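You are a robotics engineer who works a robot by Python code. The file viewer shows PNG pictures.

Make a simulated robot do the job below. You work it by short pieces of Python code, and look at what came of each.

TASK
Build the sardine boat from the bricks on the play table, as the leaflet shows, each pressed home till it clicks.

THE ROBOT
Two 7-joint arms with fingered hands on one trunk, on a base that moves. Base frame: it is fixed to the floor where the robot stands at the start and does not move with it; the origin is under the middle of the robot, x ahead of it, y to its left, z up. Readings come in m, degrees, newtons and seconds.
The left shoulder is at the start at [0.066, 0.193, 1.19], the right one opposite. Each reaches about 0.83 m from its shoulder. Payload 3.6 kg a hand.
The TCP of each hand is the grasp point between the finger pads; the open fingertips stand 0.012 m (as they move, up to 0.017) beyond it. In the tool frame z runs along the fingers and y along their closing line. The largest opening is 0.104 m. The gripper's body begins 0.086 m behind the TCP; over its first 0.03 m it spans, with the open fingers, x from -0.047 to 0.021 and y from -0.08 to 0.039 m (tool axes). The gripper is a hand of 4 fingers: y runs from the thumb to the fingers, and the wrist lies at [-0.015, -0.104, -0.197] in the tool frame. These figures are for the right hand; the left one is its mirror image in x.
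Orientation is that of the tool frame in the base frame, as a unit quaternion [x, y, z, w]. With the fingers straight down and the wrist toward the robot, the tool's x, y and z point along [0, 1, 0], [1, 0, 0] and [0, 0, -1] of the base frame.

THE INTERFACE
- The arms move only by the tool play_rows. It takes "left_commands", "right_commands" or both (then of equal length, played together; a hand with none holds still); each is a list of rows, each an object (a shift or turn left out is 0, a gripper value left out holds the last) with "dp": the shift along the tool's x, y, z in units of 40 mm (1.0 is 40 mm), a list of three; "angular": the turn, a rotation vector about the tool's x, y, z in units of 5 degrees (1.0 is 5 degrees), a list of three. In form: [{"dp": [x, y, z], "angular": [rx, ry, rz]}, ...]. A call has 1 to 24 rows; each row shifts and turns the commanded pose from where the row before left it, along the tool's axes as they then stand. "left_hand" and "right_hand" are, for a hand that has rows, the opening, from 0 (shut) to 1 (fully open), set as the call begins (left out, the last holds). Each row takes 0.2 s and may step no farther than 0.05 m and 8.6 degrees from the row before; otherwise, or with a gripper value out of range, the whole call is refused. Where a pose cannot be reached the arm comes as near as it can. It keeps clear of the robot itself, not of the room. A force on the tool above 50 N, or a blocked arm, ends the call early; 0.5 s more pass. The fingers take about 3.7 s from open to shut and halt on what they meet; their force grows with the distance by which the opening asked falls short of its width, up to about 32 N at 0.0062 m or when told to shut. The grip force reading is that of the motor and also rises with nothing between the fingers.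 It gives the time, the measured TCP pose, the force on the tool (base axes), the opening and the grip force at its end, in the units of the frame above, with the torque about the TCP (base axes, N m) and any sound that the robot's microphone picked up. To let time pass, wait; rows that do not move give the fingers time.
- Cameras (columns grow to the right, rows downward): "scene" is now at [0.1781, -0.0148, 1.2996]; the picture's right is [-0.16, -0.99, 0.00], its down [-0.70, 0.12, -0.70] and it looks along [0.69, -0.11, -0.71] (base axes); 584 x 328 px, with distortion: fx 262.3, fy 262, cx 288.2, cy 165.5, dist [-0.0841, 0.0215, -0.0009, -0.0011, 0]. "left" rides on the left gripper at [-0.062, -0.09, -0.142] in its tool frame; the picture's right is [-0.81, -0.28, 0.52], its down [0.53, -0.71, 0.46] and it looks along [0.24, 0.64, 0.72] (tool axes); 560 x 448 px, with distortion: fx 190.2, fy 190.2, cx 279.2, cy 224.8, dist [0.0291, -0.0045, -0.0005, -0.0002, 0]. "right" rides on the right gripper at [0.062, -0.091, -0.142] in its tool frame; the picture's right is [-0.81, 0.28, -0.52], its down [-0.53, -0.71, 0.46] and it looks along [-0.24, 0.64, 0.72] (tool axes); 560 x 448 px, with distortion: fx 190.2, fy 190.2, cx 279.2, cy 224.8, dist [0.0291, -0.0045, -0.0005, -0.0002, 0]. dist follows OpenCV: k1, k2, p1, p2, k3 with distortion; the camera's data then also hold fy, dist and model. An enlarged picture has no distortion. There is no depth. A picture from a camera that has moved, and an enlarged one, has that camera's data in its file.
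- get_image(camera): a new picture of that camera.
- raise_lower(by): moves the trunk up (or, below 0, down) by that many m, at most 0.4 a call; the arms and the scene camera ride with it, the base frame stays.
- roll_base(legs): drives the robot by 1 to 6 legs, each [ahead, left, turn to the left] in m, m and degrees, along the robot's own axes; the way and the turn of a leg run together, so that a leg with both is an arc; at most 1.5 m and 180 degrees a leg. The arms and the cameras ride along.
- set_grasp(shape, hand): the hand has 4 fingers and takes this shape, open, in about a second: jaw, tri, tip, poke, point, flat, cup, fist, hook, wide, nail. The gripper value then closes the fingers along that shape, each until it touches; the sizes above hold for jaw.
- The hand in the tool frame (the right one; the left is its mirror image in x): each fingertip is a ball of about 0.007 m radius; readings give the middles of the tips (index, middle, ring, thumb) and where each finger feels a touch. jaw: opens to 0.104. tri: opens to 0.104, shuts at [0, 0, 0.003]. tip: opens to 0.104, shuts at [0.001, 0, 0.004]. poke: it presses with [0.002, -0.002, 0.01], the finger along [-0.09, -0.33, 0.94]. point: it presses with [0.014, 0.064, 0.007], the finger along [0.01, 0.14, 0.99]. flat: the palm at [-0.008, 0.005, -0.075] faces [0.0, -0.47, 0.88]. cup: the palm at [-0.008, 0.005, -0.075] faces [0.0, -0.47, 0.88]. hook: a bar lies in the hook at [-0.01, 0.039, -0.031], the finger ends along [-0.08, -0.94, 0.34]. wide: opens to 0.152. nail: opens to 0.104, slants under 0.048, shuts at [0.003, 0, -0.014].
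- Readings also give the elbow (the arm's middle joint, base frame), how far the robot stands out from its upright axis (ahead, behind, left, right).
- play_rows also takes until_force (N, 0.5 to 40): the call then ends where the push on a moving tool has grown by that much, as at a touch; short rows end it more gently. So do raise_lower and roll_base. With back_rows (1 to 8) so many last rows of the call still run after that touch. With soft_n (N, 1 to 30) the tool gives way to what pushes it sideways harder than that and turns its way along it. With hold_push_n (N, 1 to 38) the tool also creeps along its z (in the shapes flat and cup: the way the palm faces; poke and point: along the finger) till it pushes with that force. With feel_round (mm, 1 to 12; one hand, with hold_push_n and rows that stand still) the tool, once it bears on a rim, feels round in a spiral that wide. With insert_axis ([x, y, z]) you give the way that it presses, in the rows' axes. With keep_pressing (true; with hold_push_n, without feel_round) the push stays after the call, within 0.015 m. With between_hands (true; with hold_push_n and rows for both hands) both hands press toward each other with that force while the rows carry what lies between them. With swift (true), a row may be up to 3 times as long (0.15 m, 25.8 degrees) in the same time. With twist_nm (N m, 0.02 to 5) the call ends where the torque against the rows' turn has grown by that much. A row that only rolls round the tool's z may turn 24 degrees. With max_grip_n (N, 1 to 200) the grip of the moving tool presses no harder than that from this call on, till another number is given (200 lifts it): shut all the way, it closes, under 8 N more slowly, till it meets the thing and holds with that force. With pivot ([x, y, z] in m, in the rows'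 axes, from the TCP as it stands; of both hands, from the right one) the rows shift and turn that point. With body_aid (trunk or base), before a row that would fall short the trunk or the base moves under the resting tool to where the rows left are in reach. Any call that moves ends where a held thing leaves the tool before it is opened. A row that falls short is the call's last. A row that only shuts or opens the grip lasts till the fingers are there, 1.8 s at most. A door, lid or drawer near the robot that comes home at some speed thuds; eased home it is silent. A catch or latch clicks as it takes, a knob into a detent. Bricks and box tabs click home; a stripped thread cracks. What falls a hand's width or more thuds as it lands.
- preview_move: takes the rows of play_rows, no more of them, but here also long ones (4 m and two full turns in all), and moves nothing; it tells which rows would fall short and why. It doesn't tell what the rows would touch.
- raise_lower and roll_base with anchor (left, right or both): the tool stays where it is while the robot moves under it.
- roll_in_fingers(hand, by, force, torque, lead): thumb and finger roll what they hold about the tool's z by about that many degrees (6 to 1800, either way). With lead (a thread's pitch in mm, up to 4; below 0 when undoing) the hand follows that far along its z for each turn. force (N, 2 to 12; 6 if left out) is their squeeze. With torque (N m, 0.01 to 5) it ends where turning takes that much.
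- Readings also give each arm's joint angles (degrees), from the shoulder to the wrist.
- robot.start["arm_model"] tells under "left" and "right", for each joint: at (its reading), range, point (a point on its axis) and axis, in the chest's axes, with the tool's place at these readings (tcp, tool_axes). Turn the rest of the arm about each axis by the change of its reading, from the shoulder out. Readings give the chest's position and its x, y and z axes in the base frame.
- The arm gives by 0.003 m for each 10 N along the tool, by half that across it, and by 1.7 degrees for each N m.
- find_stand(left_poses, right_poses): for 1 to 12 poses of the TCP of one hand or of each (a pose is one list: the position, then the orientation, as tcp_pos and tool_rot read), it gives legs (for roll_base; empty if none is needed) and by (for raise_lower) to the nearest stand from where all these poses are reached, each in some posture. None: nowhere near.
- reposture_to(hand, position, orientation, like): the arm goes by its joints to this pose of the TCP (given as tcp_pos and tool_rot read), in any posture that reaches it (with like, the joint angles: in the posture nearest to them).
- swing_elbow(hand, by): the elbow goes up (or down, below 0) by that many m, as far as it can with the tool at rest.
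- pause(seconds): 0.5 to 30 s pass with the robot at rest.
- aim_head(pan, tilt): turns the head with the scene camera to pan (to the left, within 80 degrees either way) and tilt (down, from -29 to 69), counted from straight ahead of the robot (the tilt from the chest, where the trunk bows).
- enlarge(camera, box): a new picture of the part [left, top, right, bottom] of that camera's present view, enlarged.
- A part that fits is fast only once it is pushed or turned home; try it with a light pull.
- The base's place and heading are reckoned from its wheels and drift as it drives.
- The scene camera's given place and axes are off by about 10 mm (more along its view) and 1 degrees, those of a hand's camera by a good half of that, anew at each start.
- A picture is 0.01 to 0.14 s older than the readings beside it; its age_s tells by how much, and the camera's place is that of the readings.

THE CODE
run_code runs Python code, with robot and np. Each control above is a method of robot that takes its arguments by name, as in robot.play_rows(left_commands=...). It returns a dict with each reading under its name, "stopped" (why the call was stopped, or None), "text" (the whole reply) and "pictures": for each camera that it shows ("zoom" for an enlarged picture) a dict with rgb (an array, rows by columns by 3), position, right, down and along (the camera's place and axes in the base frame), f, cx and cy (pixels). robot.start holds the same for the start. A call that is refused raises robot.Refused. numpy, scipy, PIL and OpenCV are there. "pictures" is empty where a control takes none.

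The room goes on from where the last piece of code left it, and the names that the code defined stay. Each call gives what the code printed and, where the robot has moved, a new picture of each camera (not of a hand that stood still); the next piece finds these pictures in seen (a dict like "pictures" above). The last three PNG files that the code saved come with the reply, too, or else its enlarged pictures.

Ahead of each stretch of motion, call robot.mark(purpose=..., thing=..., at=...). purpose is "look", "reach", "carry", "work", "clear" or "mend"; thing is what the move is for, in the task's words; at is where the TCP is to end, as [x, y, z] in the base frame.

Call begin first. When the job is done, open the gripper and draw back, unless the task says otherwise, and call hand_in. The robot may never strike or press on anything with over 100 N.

Request:
begin()

```text
The code runs in /workdir/runs/start0.
time_s: 0.0
left_tcp_pos: [0.3899, 0.1583, 0.8915]
left_tool_rot: [0.708, 0.707, 0.0, -0.001]
left_wrist_force: [-0.8, 0.9, -0.3]
left_wrist_torque: [0.02, 0.01, -0.02]
left_opening: 0.1037
left_grip_force: 0.1
left_shape: jaw
left_fingertips: [[-0.0062, 0.0578, 0.0028], [0.0111, 0.0587, 0.0036], [0.0285, 0.0599, 0.0004], [0.0002, -0.0591, 0.002]]
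left_joint angles: [26.7, 10.7, -10.2, 143.8, 2.4, -105.9, 15.2]
left_elbow: [0.0961, 0.2453, 0.8803]
right_tcp_pos: [0.3962, -0.1369, 0.901]
right_tool_rot: [0.707, 0.707, 0.0, -0.001]
right_wrist_force: [-0.2, -0.1, 0.0]
right_wrist_torque: [0.02, 0.0, -0.02]
right_opening: 0.1036
right_grip_force: 0.1
right_shape: jaw
right_fingertips: [[0.006, 0.0587, 0.0025], [-0.0119, 0.059, 0.004], [-0.0274, 0.0592, 0.0005], [-0.0004, -0.0591, 0.0018]]
right_joint angles: [30.8, 8.9, -14.4, 142.9, -0.4, -109.3, 16.7]
right_elbow: [0.1191, -0.2344, 0.8844]
trunk travel left (down, up): [-0.422, 0.114]
robot x, y, heading: [0.0013, -0.0005, -0.1]
stands out: [0.473, 0.26, 0.303, 0.293]
chest position: [0.0483, 0.0007, 1.1991]
chest axes: [[0.8963, 0.0, -0.4434], [0.0, 1.0, 0.0], [0.4434, 0.0, 0.8963]]
head pan, tilt: [-9.4, 45.6]
at 0 s; pictures: scene, right, left
```

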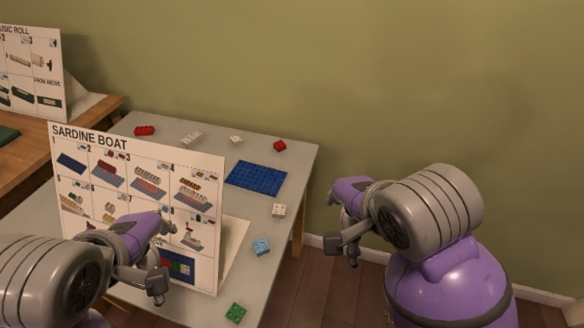

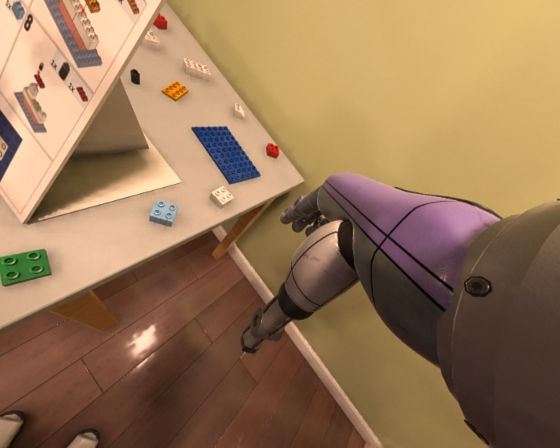

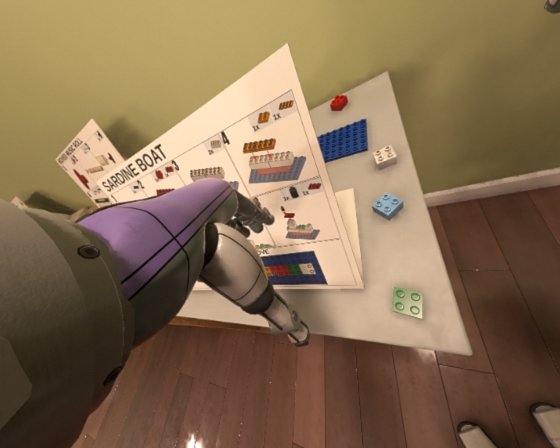

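```python
print(robot.start.keys())
r=robot.enlarge(camera="scene", box=[40,110,240,240])
z=r['pictures']['zoom']; print({k:(v if k!='rgb' else v.shape) for k,v in z.items()})
r=robot.enlarge(camera="scene", box=[110,105,330,230])
r=robot.enlarge(camera="scene", box=[130,190,330,328])
print(robot.start['arm_model'])
print({k:(v if k!='rgb' else v.shape) for k,v in robot.start['pictures']['scene'].items()})
```

```text
dict_keys(['stopped', 'text', 'time_s', 'left_tcp_pos', 'left_tool_rot', 'left_wrist_force', 'left_wrist_torque', 'left_opening', 'left_grip_force', 'left_shape', 'left_fingertips', 'left_joint angles', 'left_elbow', 'right_tcp_pos', 'right_tool_rot', 'right_wrist_force', 'right_wrist_torque', 'right_opening', 'right_grip_force', 'right_shape', 'right_fingertips', 'right_joint angles', 'right_elbow', 'trunk travel left (down, up)', 'robot x, y, heading', 'stands out', 'chest position', 'chest axes', 'head pan, tilt', 'pictures', 'arm_model'])
{'position': array([ 0.1781, -0.0148,  1.2996]), 'right': array([-0.1627, -0.9867,  0.    ]), 'down': array([-0.705 ,  0.1162, -0.6996]), 'along': array([ 0.6903, -0.1138, -0.7145]), 'f': 617.4, 'cx': 661.0, 'cy': 138.8, 'age_s': 0.027, 'rgb': (327, 584, 3)}
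{'left': {'at': [26.68, 10.7, -10.19, 143.81, 2.45, -105.92, 15.22], 'range': [[-66.0, 170.0], [-23.0, 147.0], [-147.0, 147.0], [2.0, 144.0], [-164.0, 164.0], [-115.0, 115.0], [-172.0, 172.0]], 'point': [[0.02, 0.1246, 0.0], [0.02, 0.1926, 0.0], [0.0613, 0.21, -0.0822], [0.1837, 0.2454, -0.2619], [0.2282, 0.2213, -0.1795], [0.2619, 0.1718, 0.0069], [0.311, 0.1718, -0.0178]], 'axis': [[0.0, -1.0, 0.0], [0.8935, 0.0, 0.4491], [-0.4413, -0.1856, 0.878], [-0.0761, -0.9671, -0.2427], [-0.1718, 0.2525, -0.9522], [-0.1179, -0.9649, -0.2346], [-0.8935, 0.0, 0.4492]], 'slides': [False, False, False, False, False, False, False], 'tcp': [0.4429, 0.1568, -0.1236], 'tool_axes': [[0.0, 1.0, 0.0], [0.8964, 0.0, 0.4432], [0.4432, 0.0, -0.8964]]}, 'right': {'at': [30.78, 8.93, -14.37, 142.87, -0.41, -109.26, 16.73], 'range': [[-66.0, 170.0], [-23.0, 147.0], [-147.0, 147.0], [2.0, 144.0], [-164.0, 164.0], [-115.0, 115.0], [-172.0, 172.0]], 'point': [[0.02, -0.1246, 0.0], [0.02, -0.1926, 0.0], [0.0673, -0.2071, -0.0794], [0.2026, -0.2339, -0.2513], [0.2415, -0.2059, -0.1674], [0.2633, -0.1527, 0.0198], [0.3124, -0.1527, -0.0049]], 'axis': [[0.0, -1.0, 0.0], [-0.8591, 0.0, -0.5117], [0.5055, -0.1552, -0.8487], [0.1363, -0.957, 0.2562], [0.1111, 0.2717, 0.9559], [0.1292, -0.9577, 0.2572], [0.8935, 0.0, -0.449]], 'slides': [False, False, False, False, False, False, False], 'tcp': [0.4444, -0.1377, -0.1107], 'tool_axes': [[0.0001, 1.0, 0.0], [0.8963, -0.0001, 0.4434], [0.4434, 0.0, -0.8963]]}}
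{'position': array([ 0.1781, -0.0148,  1.2996]), 'right': array([-0.1627, -0.9867,  0.    ]), 'down': array([-0.705 ,  0.1162, -0.6996]), 'along': array([ 0.6903, -0.1138, -0.7145]), 'f': 262.3, 'cx': 288.2, 'cy': 165.5, 'fy': 262.0, 'dist': array([-0.0841,  0.0215, -0.0009, -0.0011,  0.    ]), 'model': 'radial', 'age_s': 0.027, 'rgb': (328, 584, 3)}
at 0 s; pictures: 002_zoom.png, 003_zoom.png, 004_zoom.png
```

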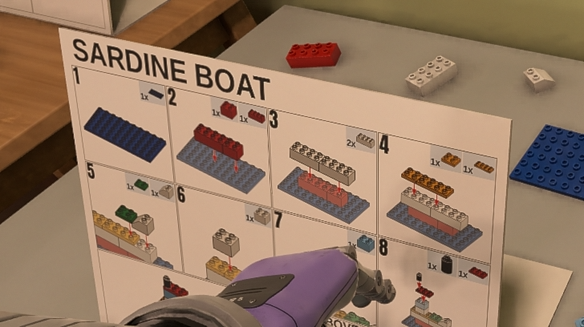

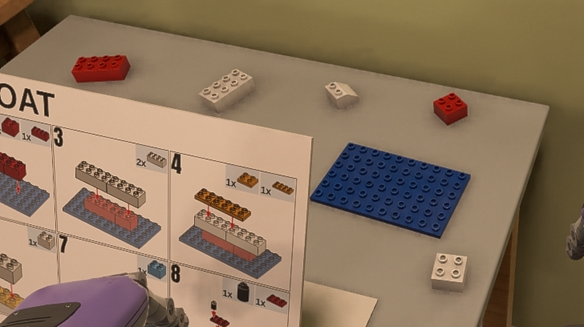

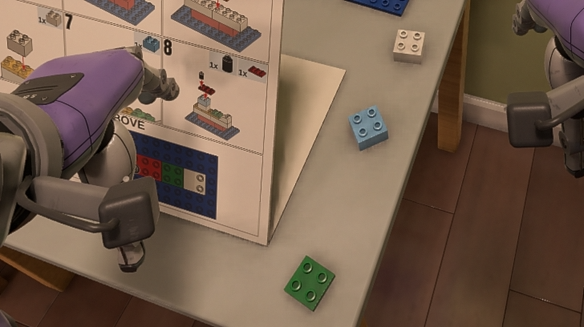

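```python
from PIL import Image
import cv2
def zoom(cam, box):
    return robot.enlarge(camera=cam, box=[float(b) for b in box])['pictures']['zoom']
def save(p, name, s=1):
    a = p['rgb'] if isinstance(p,dict) else p
    im=Image.fromarray(np.asarray(a).astype(np.uint8))
    if s!=1: im=im.resize((int(im.width*s),int(im.height*s)),Image.LANCZOS)
    im.save(name)
z1=zoom('scene',[48,135,132,190]); save(z1,'a.png',2)
z2=zoom('scene',[122,152,222,215]); save(z2,'b.png',2)
z3=zoom('scene',[52,180,140,232]); save(z3,'c.png',2)
```

```text
at 0 s; pictures: a.png, b.png, c.png
```

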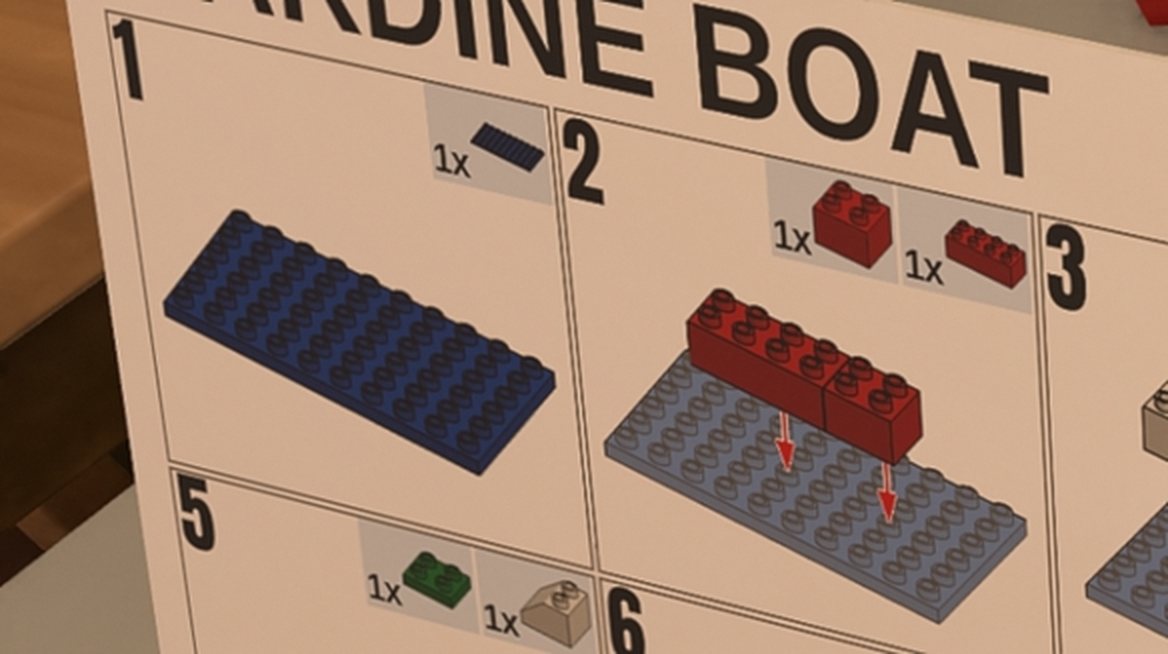

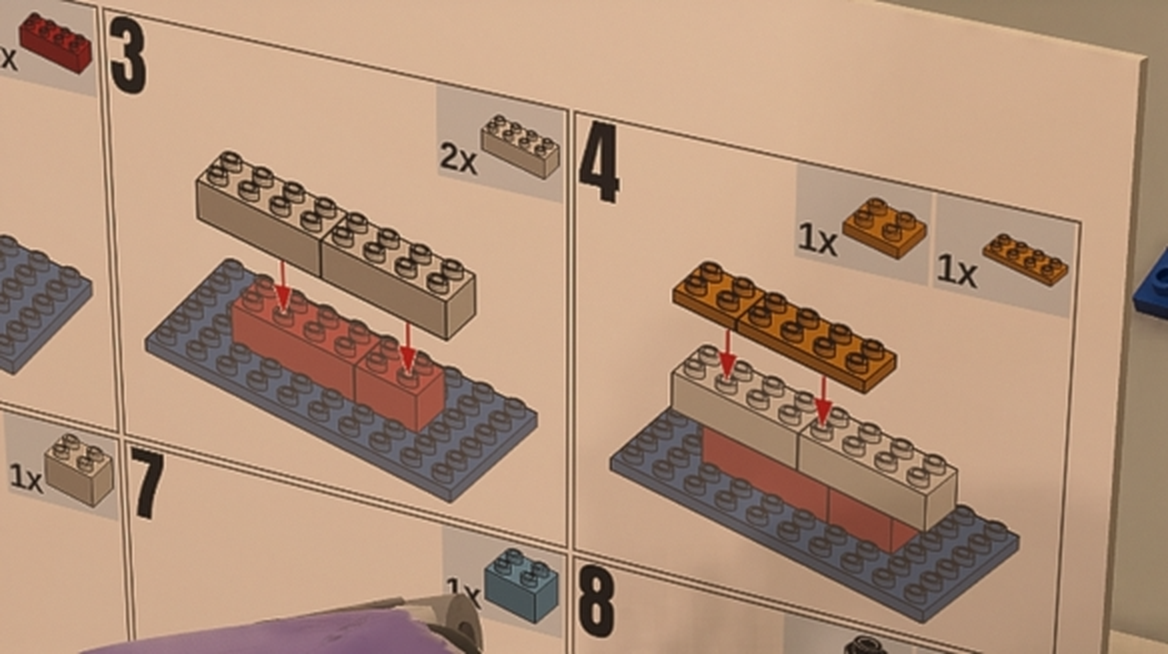

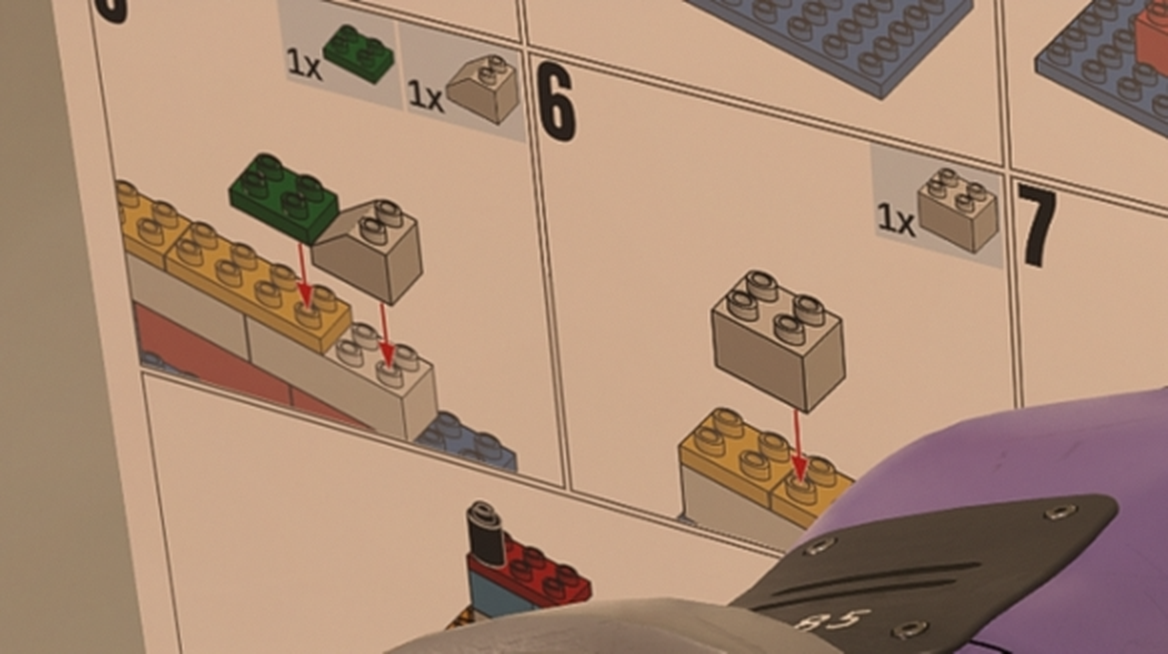

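```python
z1=zoom('scene',[150,205,230,255]); save(z1,'a.png',2)
z2=zoom('left',[255,175,345,250]); save(z2,'b.png',2)
z3=zoom('left',[245,225,345,300]); save(z3,'c.png',2)
```

```text
at 0 s; pictures: a.png, b.png, c.png
```

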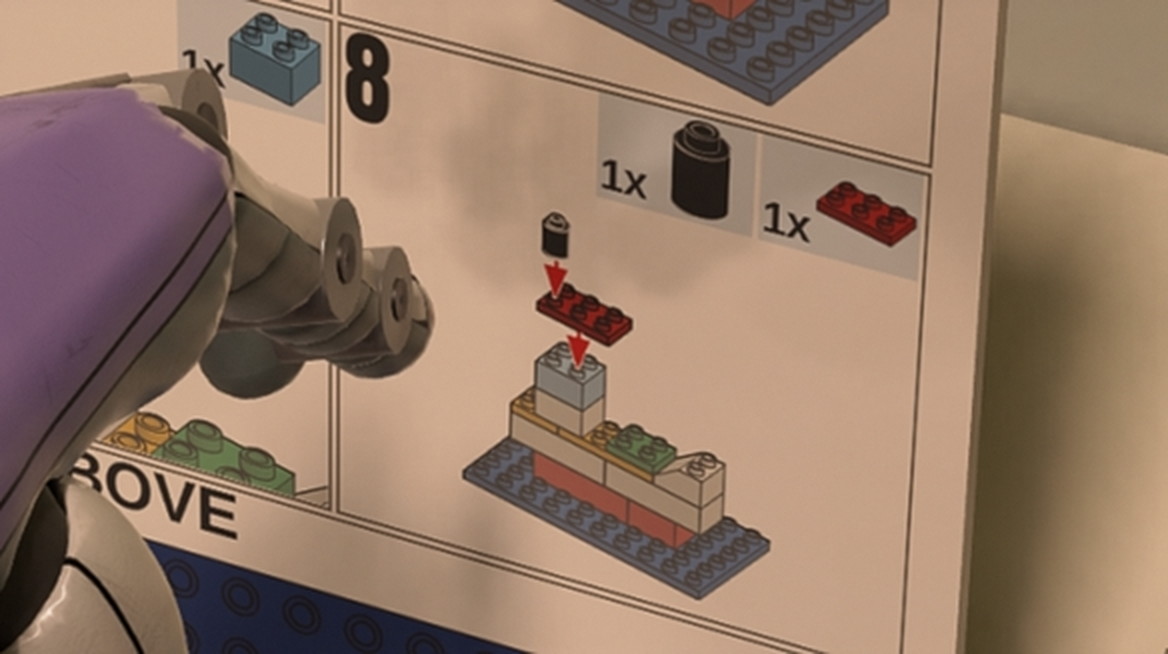

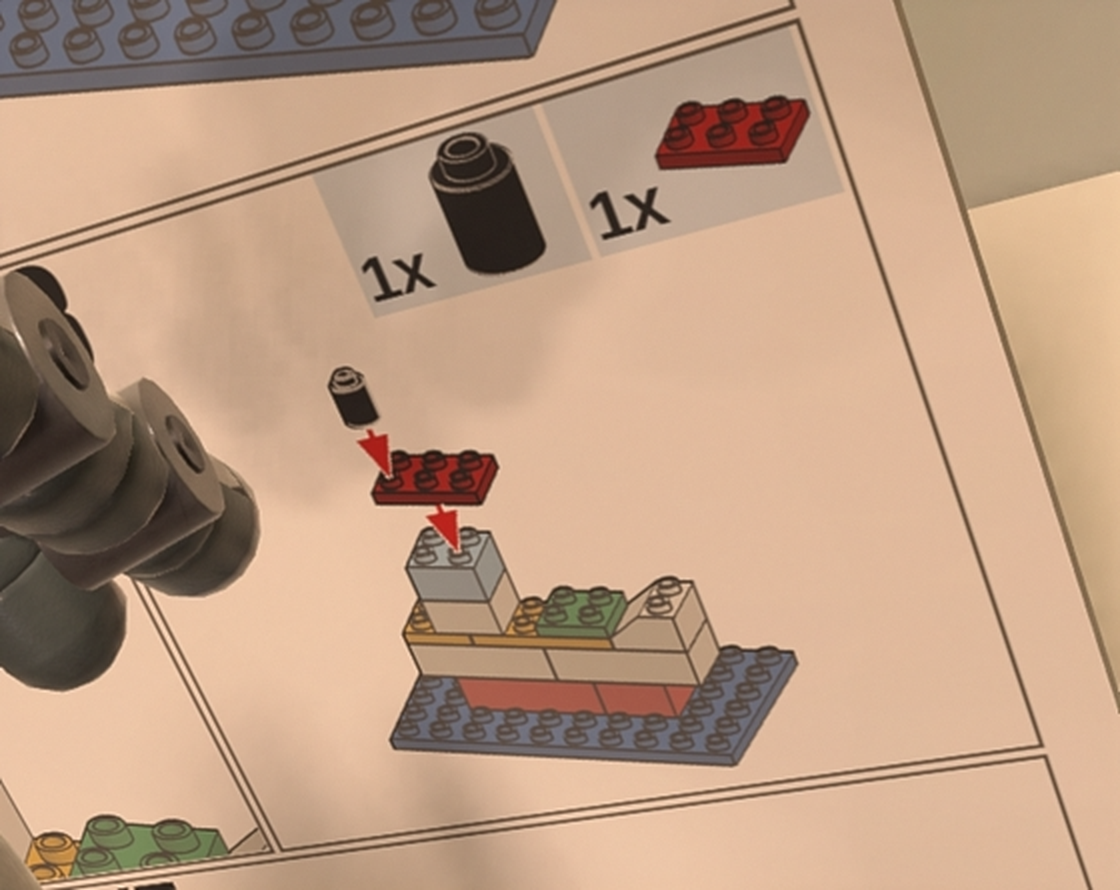

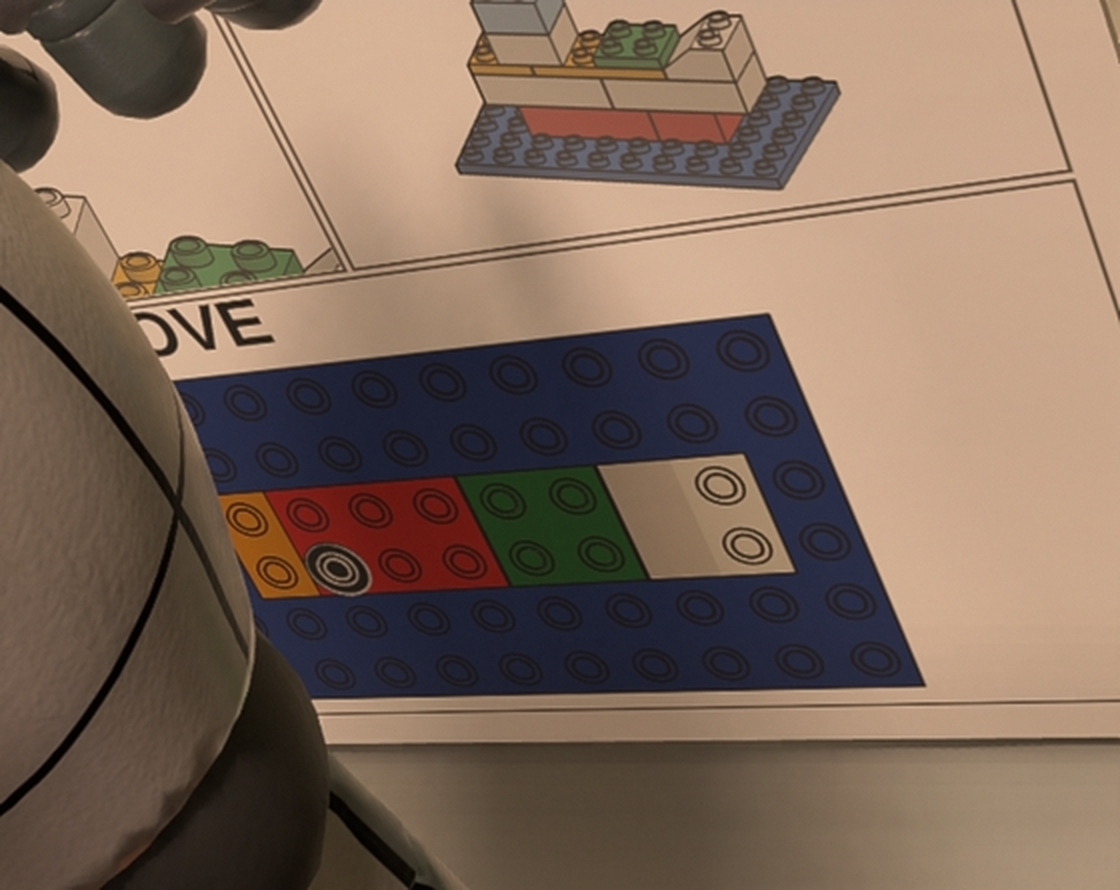

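```python
z1=zoom('right',[110,0,310,160]); save(z1,'a.png',2)
z2=zoom('right',[0,40,120,140]); save(z2,'b.png',2)
z3=zoom('right',[130,110,310,250]); save(z3,'c.png',2)
```

```text
at 0 s; pictures: a.png, b.png, c.png
```

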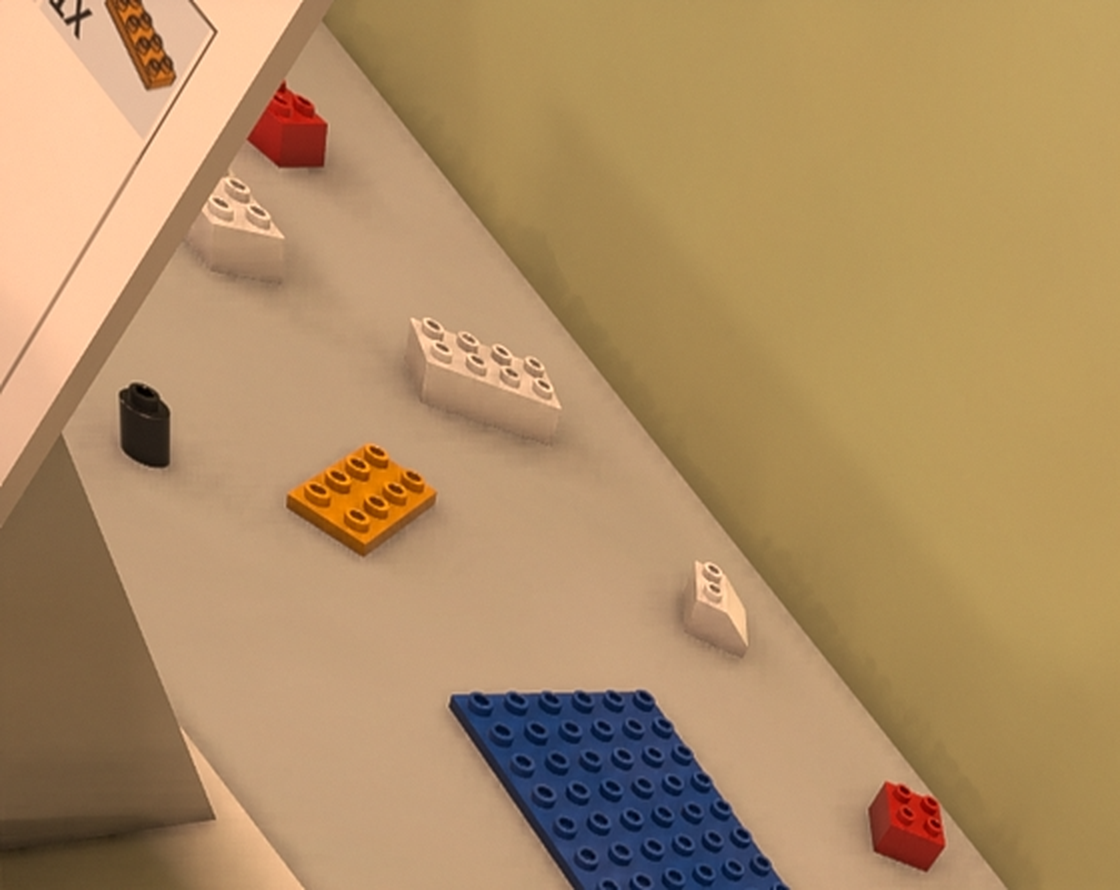

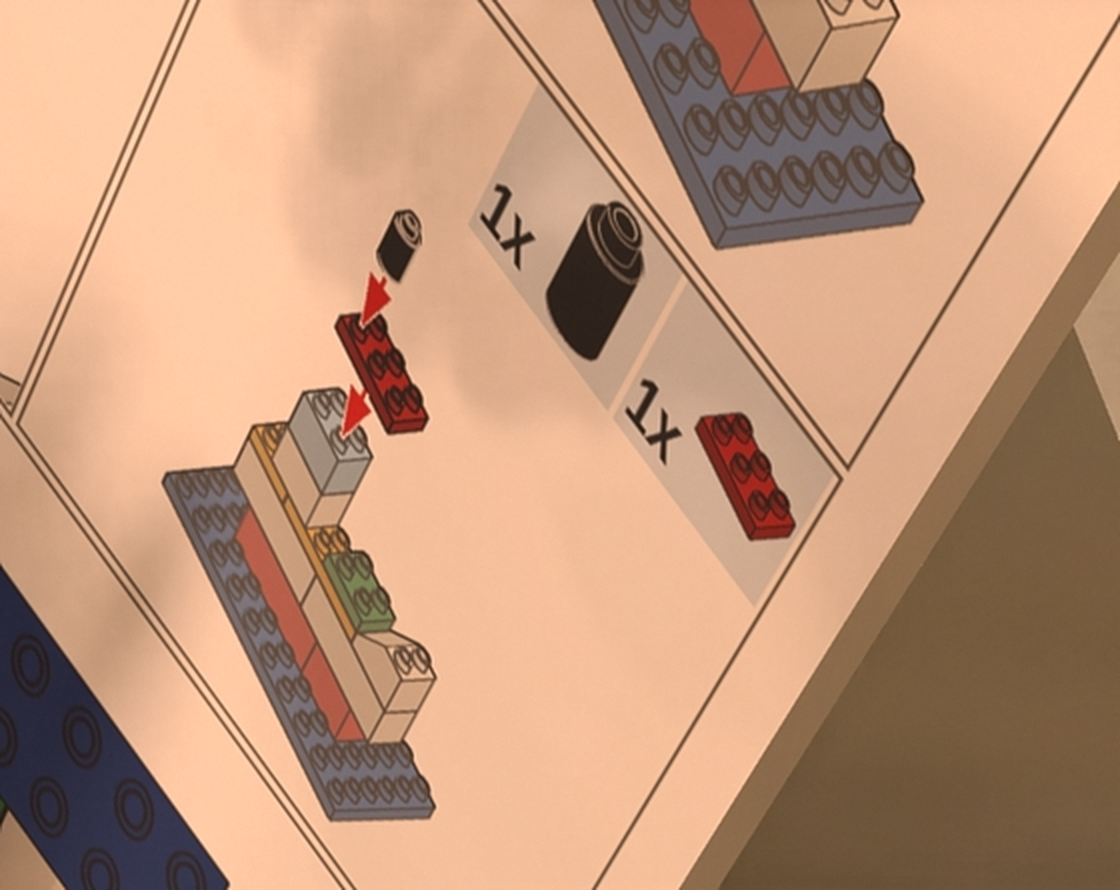

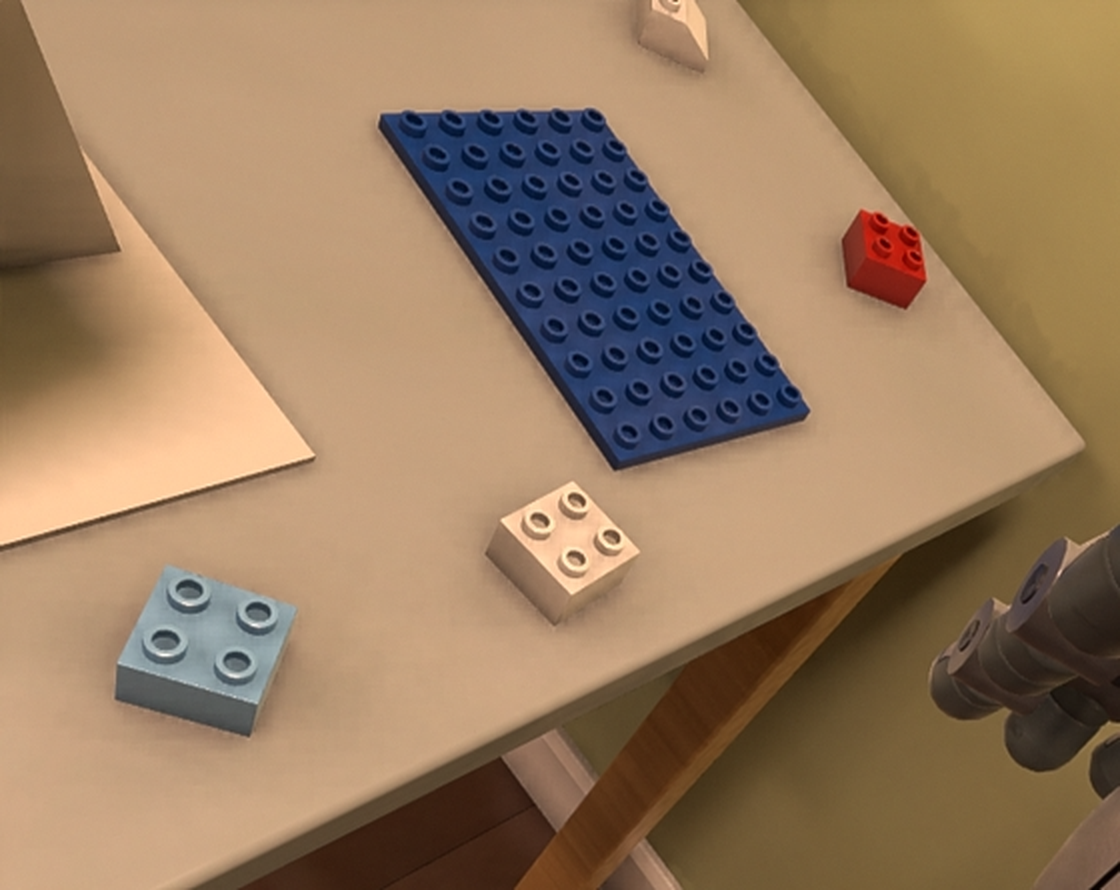

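```python
from scipy.spatial.transform import Rotation as Rot
np.set_printoptions(precision=4, suppress=True, linewidth=160)
def ray(p,u,v):
    if 'dist' in p and p.get('dist') is not None:
        K=np.array([[p['f'],0,p['cx']],[0,p.get('fy',p['f']),p['cy']],[0,0,1.]])
        xy=cv2.undistortPointsIter(np.array([[[u,v]]],float),K,np.array(p['dist'],float),None,None,(cv2.TERM_CRITERIA_COUNT|cv2.TERM_CRITERIA_EPS,50,1e-9))[0,0]
    else:
        xy=[(u-p['cx'])/p['f'],(v-p['cy'])/p['f']]
    d=np.array(p['along'])+xy[0]*np.array(p['right'])+xy[1]*np.array(p['down'])
    return np.array(p['position']), d/np.linalg.norm(d)
def onz(p,u,v,z):
    o,d=ray(p,u,v); return o+d*(z-o[2])/d[2]
def proj(p,P):
    P=np.atleast_2d(P)-np.array(p['position'])
    x=P@np.array(p['right']); y=P@np.array(p['down']); w=P@np.array(p['along'])
    x=x/w;y=y/w
    if 'dist' in p and p.get('dist') is not None:
        k1,k2,p1,p2,k3=p['dist']; r2=x*x+y*y; s=1+k1*r2+k2*r2*r2+k3*r2**3
        x,y=x*s+2*p1*x*y+p2*(r2+2*x*x), y*s+p1*(r2+2*y*y)+2*p2*x*y
    return np.stack([p['f']*x+p['cx'],p.get('fy',p['f'])*y+p['cy']],1)
def tri(rays):
    A=np.zeros((3,3));b=np.zeros(3)
    for o,d in rays:
        M=np.eye(3)-np.outer(d,d);A+=M;b+=M@o
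    X=np.linalg.solve(A,b)
    return X,[round(float(np.linalg.norm(np.cross(X-o,d))),4) for o,d in rays]
P0=robot.start['pictures']
S,L,R=P0['scene'],P0['left'],P0['right']
for n,a,b,c in [('green',(236,312),(407,302),(24,266)),('lblue',(261,245),(388,203),(164,210)),('white',(279,208),(385,153),(222,194)),('red22',(280,144),(339,101),(273,149)),('corner',(319,145),(387,72),(304,180))]:
    print(n,tri([ray(S,*a),ray(L,*b),ray(R,*c)]))
print('leaf top r',tri([ray(S,225,156),ray(L,288,43)]))
print('leaf bot r',tri([ray(S,217,296),ray(L,362,289),ray(R,22,222)]))
print('leaf foot',tri([ray(S,251,221),ray(L,354,188),ray(R,180,181)]))
save(S,'a.png',2);save(L,'b.png',2);save(R,'c.png',2)
```

```text
green (array([0.342 , 0.0719, 0.7225]), [0.0066, 0.0054, 0.0041])
lblue (array([0.4754, 0.0075, 0.7364]), [0.0072, 0.0036, 0.0043])
white (array([ 0.5714, -0.0487,  0.7355]), [0.0074, 0.002, 0.0057])
red22 (array([ 0.8319, -0.0872,  0.7265]), [0.0083, 0.0016, 0.0071])
corner (array([ 0.8403, -0.2245,  0.6992]), [0.0079, 0.001, 0.0069])
leaf top r (array([0.5333, 0.0428, 0.9764]), [0.0011, 0.0011])
leaf bot r (array([0.3791, 0.1108, 0.7248]), [0.0074, 0.0061, 0.0031])
leaf foot (array([0.5517, 0.0272, 0.7231]), [0.0079, 0.0036, 0.0046])
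at 0 s; pictures: a.png, b.png, c.png
```

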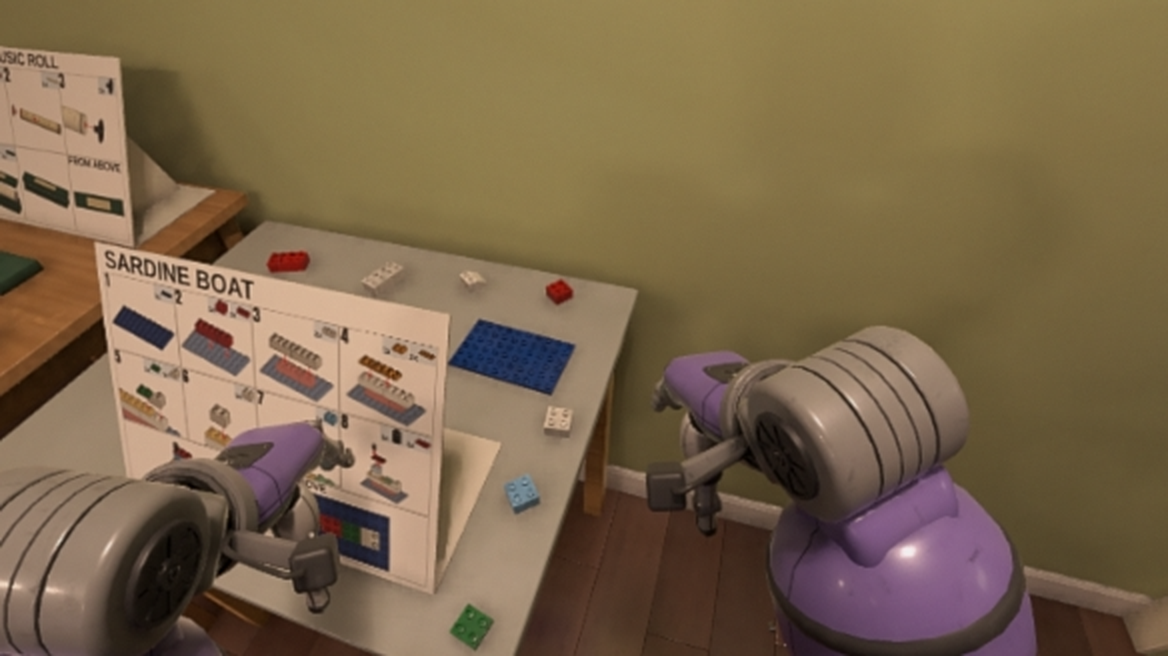

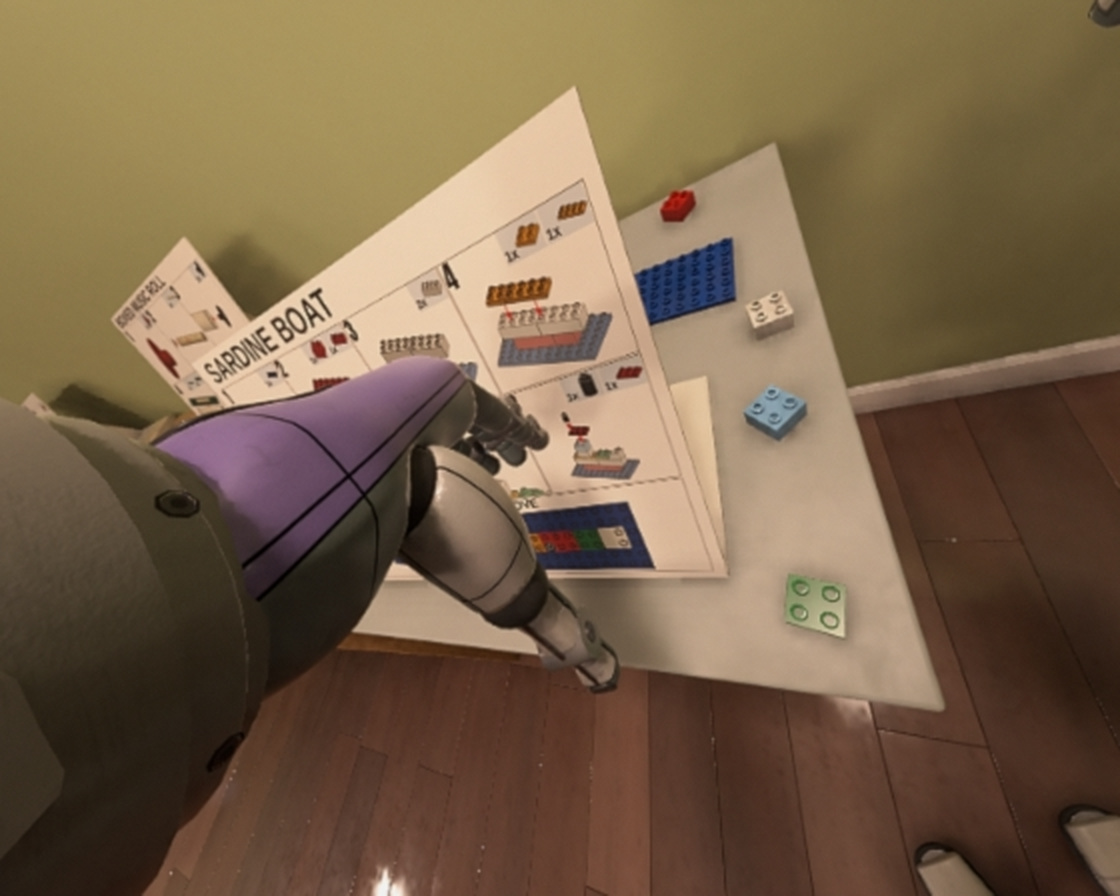

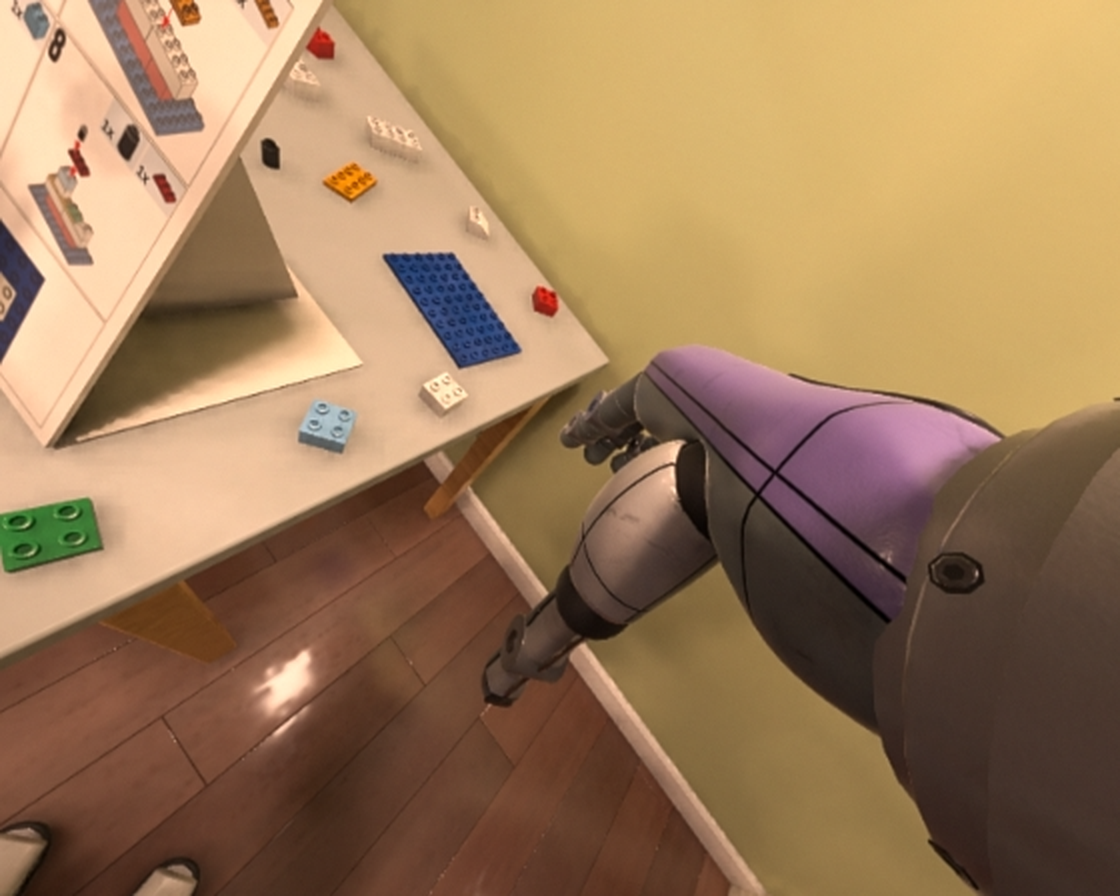

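```python
zt=0.715
for n,uv in [('far right',(319,145)),('far left',(133,111)),('red24',(144,131)),('w24',(191,139)),('slope',(236,140)),('red22',(280,146)),('plate',(240,160)),('plate',(287,172)),('plate',(276,197)),('plate',(224,182)),('left edge',(0,220)),('right edge',(257,328)),('other table',(124,96))]:
    print('S',n,onz(S,*uv,zt))
for n,uv in [('near right',(471,354)),('far right',(387,72)),('near edge',(178,317))]:
    print('L',n,onz(L,*uv,zt))
for n,uv in [('far right',(304,180)),('red24',(161,24)),('w24b',(151,43)),('w24',(197,70)),('black',(136,82)),('or24',(175,91)),('slope',(239,112)),('red22',(273,152)),('plate',(192,127)),('plate',(227,126)),('plate',(261,175)),('plate',(229,183))]:
    print('R',n,onz(R,*uv,zt))
for n,uv in [('wall floor',(305,244)),('wall floor',(384,264)),('wall floor',(520,296)),('wall floor',(565,307)),('leg',(297,258)),('thing',(563,320))]:
    print('S',n,onz(S,*uv,0))
for n,uv in [('wall floor',(212,232)),('wall floor',(362,445)),('leg',(216,258)),('leg',(110,328)),('foot',(15,412)),('foot',(88,430))]:
    print('R',n,onz(R,*uv,0))
print(onz(S,47,121,0.976))
print(robot.start['text'])
```

```text
S far right [ 0.8218 -0.2266  0.715 ]
S far left [1.1513 0.4639 0.715 ]
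S red24 [1.0045 0.3868 0.715 ]
S w24 [0.9266 0.207  0.715 ]
S slope [0.8942 0.0502 0.715 ]
S red22 [ 0.8381 -0.0956  0.715 ]
S plate [0.7922 0.0399 0.715 ]
S plate [ 0.7161 -0.0998  0.715 ]
S plate [ 0.6267 -0.0542  0.715 ]
S plate [0.7063 0.0901 0.715 ]
S left edge [0.6629 0.7102 0.715 ]
S right edge [0.3077 0.0262 0.715 ]
S other table [1.2844 0.5372 0.715 ]
L near right [0.281  0.0548 0.715 ]
L far right [ 0.8149 -0.2084  0.715 ]
L near edge [0.5146 0.5374 0.715 ]
R far right [ 0.8165 -0.211   0.715 ]
R red24 [1.0067 0.378  0.715 ]
R w24b [0.8882 0.3243 0.715 ]
R w24 [0.9312 0.2203 0.715 ]
R black [0.7212 0.2399 0.715 ]
R or24 [0.7823 0.1909 0.715 ]
R slope [0.8946 0.0619 0.715 ]
R red22 [ 0.8354 -0.0851  0.715 ]
R plate [0.7085 0.1018 0.715 ]
R plate [0.7982 0.0543 0.715 ]
R plate [ 0.7136 -0.0902  0.715 ]
R plate [ 0.6242 -0.0391  0.715 ]
S wall floor [ 0.8331 -0.2148  0.    ]
S wall floor [ 0.6503 -0.5939  0.    ]
S wall floor [ 0.363  -1.1978  0.    ]
S wall floor [ 0.2766 -1.3787  0.    ]
S leg [ 0.7616 -0.1575  0.    ]
S thing [ 0.2318 -1.3187  0.    ]
R wall floor [ 0.8968 -0.0529  0.    ]
R wall floor [ 0.264  -1.2935  0.    ]
R leg [ 0.7679 -0.15    0.    ]
R leg [0.3287 0.0547 0.    ]
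R foot [0.0846 0.1119 0.    ]
R foot [ 0.0847 -0.0843  0.    ]
[0.7144 0.4408 0.976 ]
time_s: 0.0
left_tcp_pos: [0.3899, 0.1583, 0.8915]
left_tool_rot: [0.708, 0.707, 0.0, -0.001]
left_wrist_force: [-0.8, 0.9, -0.3]
left_wrist_torque: [0.02, 0.01, -0.02]
left_opening: 0.1037
left_grip_force: 0.1
left_shape: jaw
left_fingertips: [[-0.0062, 0.0578, 0.0028], [0.0111, 0.0587, 0.0036], [0.0285, 0.0599, 0.0004], [0.0002, -0.0591, 0.002]]
left_joint angles: [26.7, 10.7, -10.2, 143.8, 2.4, -105.9, 15.2]
left_elbow: [0.0961, 0.2453, 0.8803]
right_tcp_pos: [0.3962, -0.1369, 0.901]
right_tool_rot: [0.707, 0.707, 0.0, -0.001]
right_wrist_force: [-0.2, -0.1, 0.0]
right_wrist_torque: [0.02, 0.0, -0.02]
right_opening: 0.1036
right_grip_force: 0.1
right_shape: jaw
right_fingertips: [[0.006, 0.0587, 0.0025], [-0.0119, 0.059, 0.004], [-0.0274, 0.0592, 0.0005], [-0.0004, -0.0591, 0.0018]]
right_joint angles: [30.8, 8.9, -14.4, 142.9, -0.4, -109.3, 16.7]
right_elbow: [0.1191, -0.2344, 0.8844]
trunk travel left (down, up): [-0.422, 0.114]
robot x, y, heading: [0.0013, -0.0005, -0.1]
stands out: [0.473, 0.26, 0.303, 0.293]
chest position: [0.0483, 0.0007, 1.1991]
chest axes: [[0.8963, 0.0, -0.4434], [0.0, 1.0, 0.0], [0.4434, 0.0, 0.8963]]
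head pan, tilt: [-9.4, 45.6]
at 0 s; pictures: none, as the robot has not moved
```

```python
O=np.array([0.281,0.055]); th=np.radians(-26.5)
A=np.array([np.cos(th),np.sin(th)]); B=np.array([-np.sin(th),np.cos(th)])
def ab2xy(a,b): return O+a*A+b*B
def xy2ab(p): p=np.array(p[:2])-O; return np.array([p@A,p@B])
def Rdown(yaw,pitch=0,roll=0):
    # tool y heading = yaw (deg, base frame); pitch>0: fingers lean toward +tool y
    R0=np.array([[0,1,0],[1,0,0],[0,0,-1.]]).T
    return Rot.from_euler('z',yaw,degrees=True).as_matrix()@R0@Rot.from_euler('x',-pitch,degrees=True).as_matrix()@Rot.from_euler('y',roll,degrees=True).as_matrix()
def pose(p,Rm): return [float(x) for x in p]+[float(x) for x in Rot.from_matrix(Rm).as_quat()]
def tp(a,b,z,yawt,pitch=0): return pose([*ab2xy(a,b),z],Rdown(yawt-26.5,pitch))
for name,ps in [('far',[tp(.5,.618,.73,90)]),('far+plate',[tp(.5,.618,.73,90),tp(.408,.144,.74,180)]),('plate',[tp(.408,.144,.74,180),tp(.408,.144,.86,180)]),('all',[tp(.5,.618,.73,90),tp(.408,.144,.74,180),tp(.047,.042,.73,180),tp(.56,.118,.73,45)])]:
    try:
        r=robot.find_stand(right_poses=ps); print(name,r['text'])
    except Exception as e: print(name,e)
```

```text
far legs: [[0.375, 0.45, 0.0], [0.0, 0.0, 15.0]]
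by: -0.2
far+plate legs: [[0.375, 0.45, 0.0], [0.0, 0.0, 15.0]]
by: -0.2
plate legs: [[0.3, 0.375, 0.0]]
by: -0.2
all legs: [[0.375, 0.375, 0.0], [0.0, 0.0, 15.0]]
by: -0.1
at 0 s; pictures: scene
```

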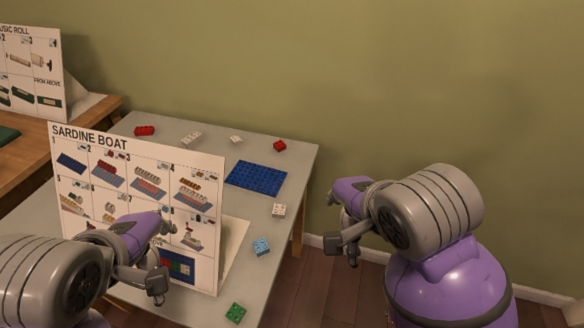

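```python
import time
for pitch in (0,20):
  for x in (0.6,0.7,0.75,0.8,0.85,0.9):
    t=time.time()
    r=robot.find_stand(right_poses=[pose([x,-0.25,0.73],Rdown(0,pitch))]); print(pitch,x,r['legs'],r['by'],round(time.time()-t,1))
for yaw in (90,-90):
  for x,y in ((0.3,-0.2),(0.4,-0.2),(0.35,-0.1)):
    r=robot.find_stand(right_poses=[pose([x,y,0.74],Rdown(yaw))]); print(yaw,x,y,r['legs'],r['by'])
print(r.keys())
```

```text
0 0.6 [] -0.1 0.4
0 0.7 [] -0.3 0.3
0 0.75 [[0.0, 0.0, 15.0]] -0.3 0.3
0 0.8 [[0.225, -0.225, 0.0]] -0.1 0.4
0 0.85 [[0.225, -0.225, 0.0]] -0.2 0.5
0 0.9 [[0.225, -0.225, 0.0]] -0.3 0.5
20 0.6 [] 0.0 0.3
20 0.7 [] -0.2 0.3
20 0.75 [] -0.3 0.4
20 0.8 [[0.0, 0.0, 15.0]] -0.3 0.4
20 0.85 [[0.075, -0.15, 0.0]] -0.3 0.4
20 0.9 [[0.225, -0.225, 0.0]] -0.2 0.5
90 0.3 -0.2 [] 0.0
90 0.4 -0.2 [] 0.0
90 0.35 -0.1 [] 0.0
-90 0.3 -0.2 [] 0.0
-90 0.4 -0.2 [] 0.0
-90 0.35 -0.1 [] -0.1
dict_keys(['stopped', 'text', 'legs', 'by', 'pictures'])
at 0 s; pictures: scene
```

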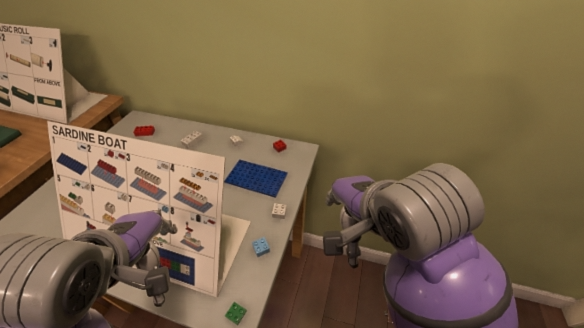

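```python
AM=robot.start['arm_model']
def fk(side,q,cp,cR):
    m=AM[side]; T=np.eye(4); pts=[]; axs=[]
    for i in range(7):
        p=np.array(m['point'][i]); ax=np.array(m['axis'][i]); ax=ax/np.linalg.norm(ax)
        pts.append(T[:3,:3]@p+T[:3,3]); axs.append(T[:3,:3]@ax)
        Ri=Rot.from_rotvec(ax*np.radians(q[i]-m['at'][i])).as_matrix()
        Ti=np.eye(4);Ti[:3,:3]=Ri;Ti[:3,3]=p-Ri@p; T=T@Ti
    tcp=T[:3,:3]@np.array(m['tcp'])+T[:3,3]; Rt=T[:3,:3]@np.array(m['tool_axes']).T
    return cp+cR@tcp, cR@Rt, np.array([cp+cR@p for p in pts]), np.array([cR@a for a in axs])
st=robot.start
cp=np.array(st['chest position']); cR=np.array(st['chest axes']).T
t,Rt,pts,axs=fk('right',st['right_joint angles'],cp,cR); print(t,Rt,pts,axs,sep='\n')
for e in (2,10,20,30,45,60,90,120,144):
    q=list(st['right_joint angles']); q[3]=e; _,_,p,_=fk('right',q,cp,cR); print(e,np.linalg.norm(p[5]-p[1]))
r=robot.preview_move(right_commands=[{'dp':[0,2,0],'angular':[0,0,-10]}]); print({k:v for k,v in r.items() if k!='pictures'})
r=robot.preview_move(right_commands=[{'dp':[-2,8.5,4.2]}]); print({k:v for k,v in r.items() if k!='pictures'})
save(zoom('right',[0,340,135,448]),'a.png');save(zoom('left',[425,340,560,448]),'b.png')
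```

```text
[ 0.3974 -0.1367  0.903 ]
[[-0.001   1.      0.0001]
 [ 1.      0.001   0.0002]
 [ 0.0002  0.0001 -1.    ]]
[[ 0.0662 -0.1239  1.1902]
 [ 0.0662 -0.1919  1.1902]
 [ 0.0734 -0.2064  1.0981]
 [ 0.1186 -0.233   0.884 ]
 [ 0.1906 -0.205   0.942 ]
 [ 0.293  -0.1518  1.1003]
 [ 0.326  -0.1518  1.0564]]
[[ 0.     -1.      0.    ]
 [-0.9969  0.     -0.0781]
 [ 0.0771 -0.1547 -0.9849]
 [ 0.2362 -0.9569  0.1688]
 [ 0.5227  0.2716  0.8081]
 [ 0.2305 -0.9576  0.1727]
 [ 0.6018  0.0008 -0.7986]]
2 0.6008878166204427
10 0.602763582175696
20 0.6009855076620622
30 0.5946408933546974
45 0.5766773304247054
60 0.5488653706314132
90 0.4657742977891995
120 0.35109160650437815
144 0.24193205464270223
{'stopped': None, 'text': 'every row is in reach\nright fingertips at the last pose, as now bent (base frame): [[0.51, -0.089, 0.899], [0.523, -0.1, 0.898], [0.536, -0.11, 0.902], [0.439, -0.183, 0.9]]', 'every row is in reach': '', 'right fingertips at the last pose, as now bent (base frame)': [[0.51, -0.089, 0.899], [0.523, -0.1, 0.898], [0.536, -0.11, 0.902], [0.439, -0.183, 0.9]]}
{'stopped': None, 'text': 'right hand would fall short: row 1 (row 1: the arm is stretched; short by 0.022 m and 0.0 degrees; the last pose is in reach with the trunk moved by -0.15 m; with body_aid the robot looks for a place from which the rows are in reach)\nright fingertips at the last pose, as now bent (base frame): [[0.795, -0.212, 0.731], [0.796, -0.229, 0.73], [0.796, -0.246, 0.734], [0.678, -0.218, 0.732]]', 'right hand would fall short': 'row 1 (row 1: the arm is stretched; short by 0.022 m and 0.0 degrees; the last pose is in reach with the trunk moved by -0.15 m; with body_aid the robot looks for a place from which the rows are in reach)', 'right fingertips at the last pose, as now bent (base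 frame)': [[0.795, -0.212, 0.731], [0.796, -0.229, 0.73], [0.796, -0.246, 0.734], [0.678, -0.218, 0.732]]}
at 0 s; pictures: scene, a.png, b.png
```

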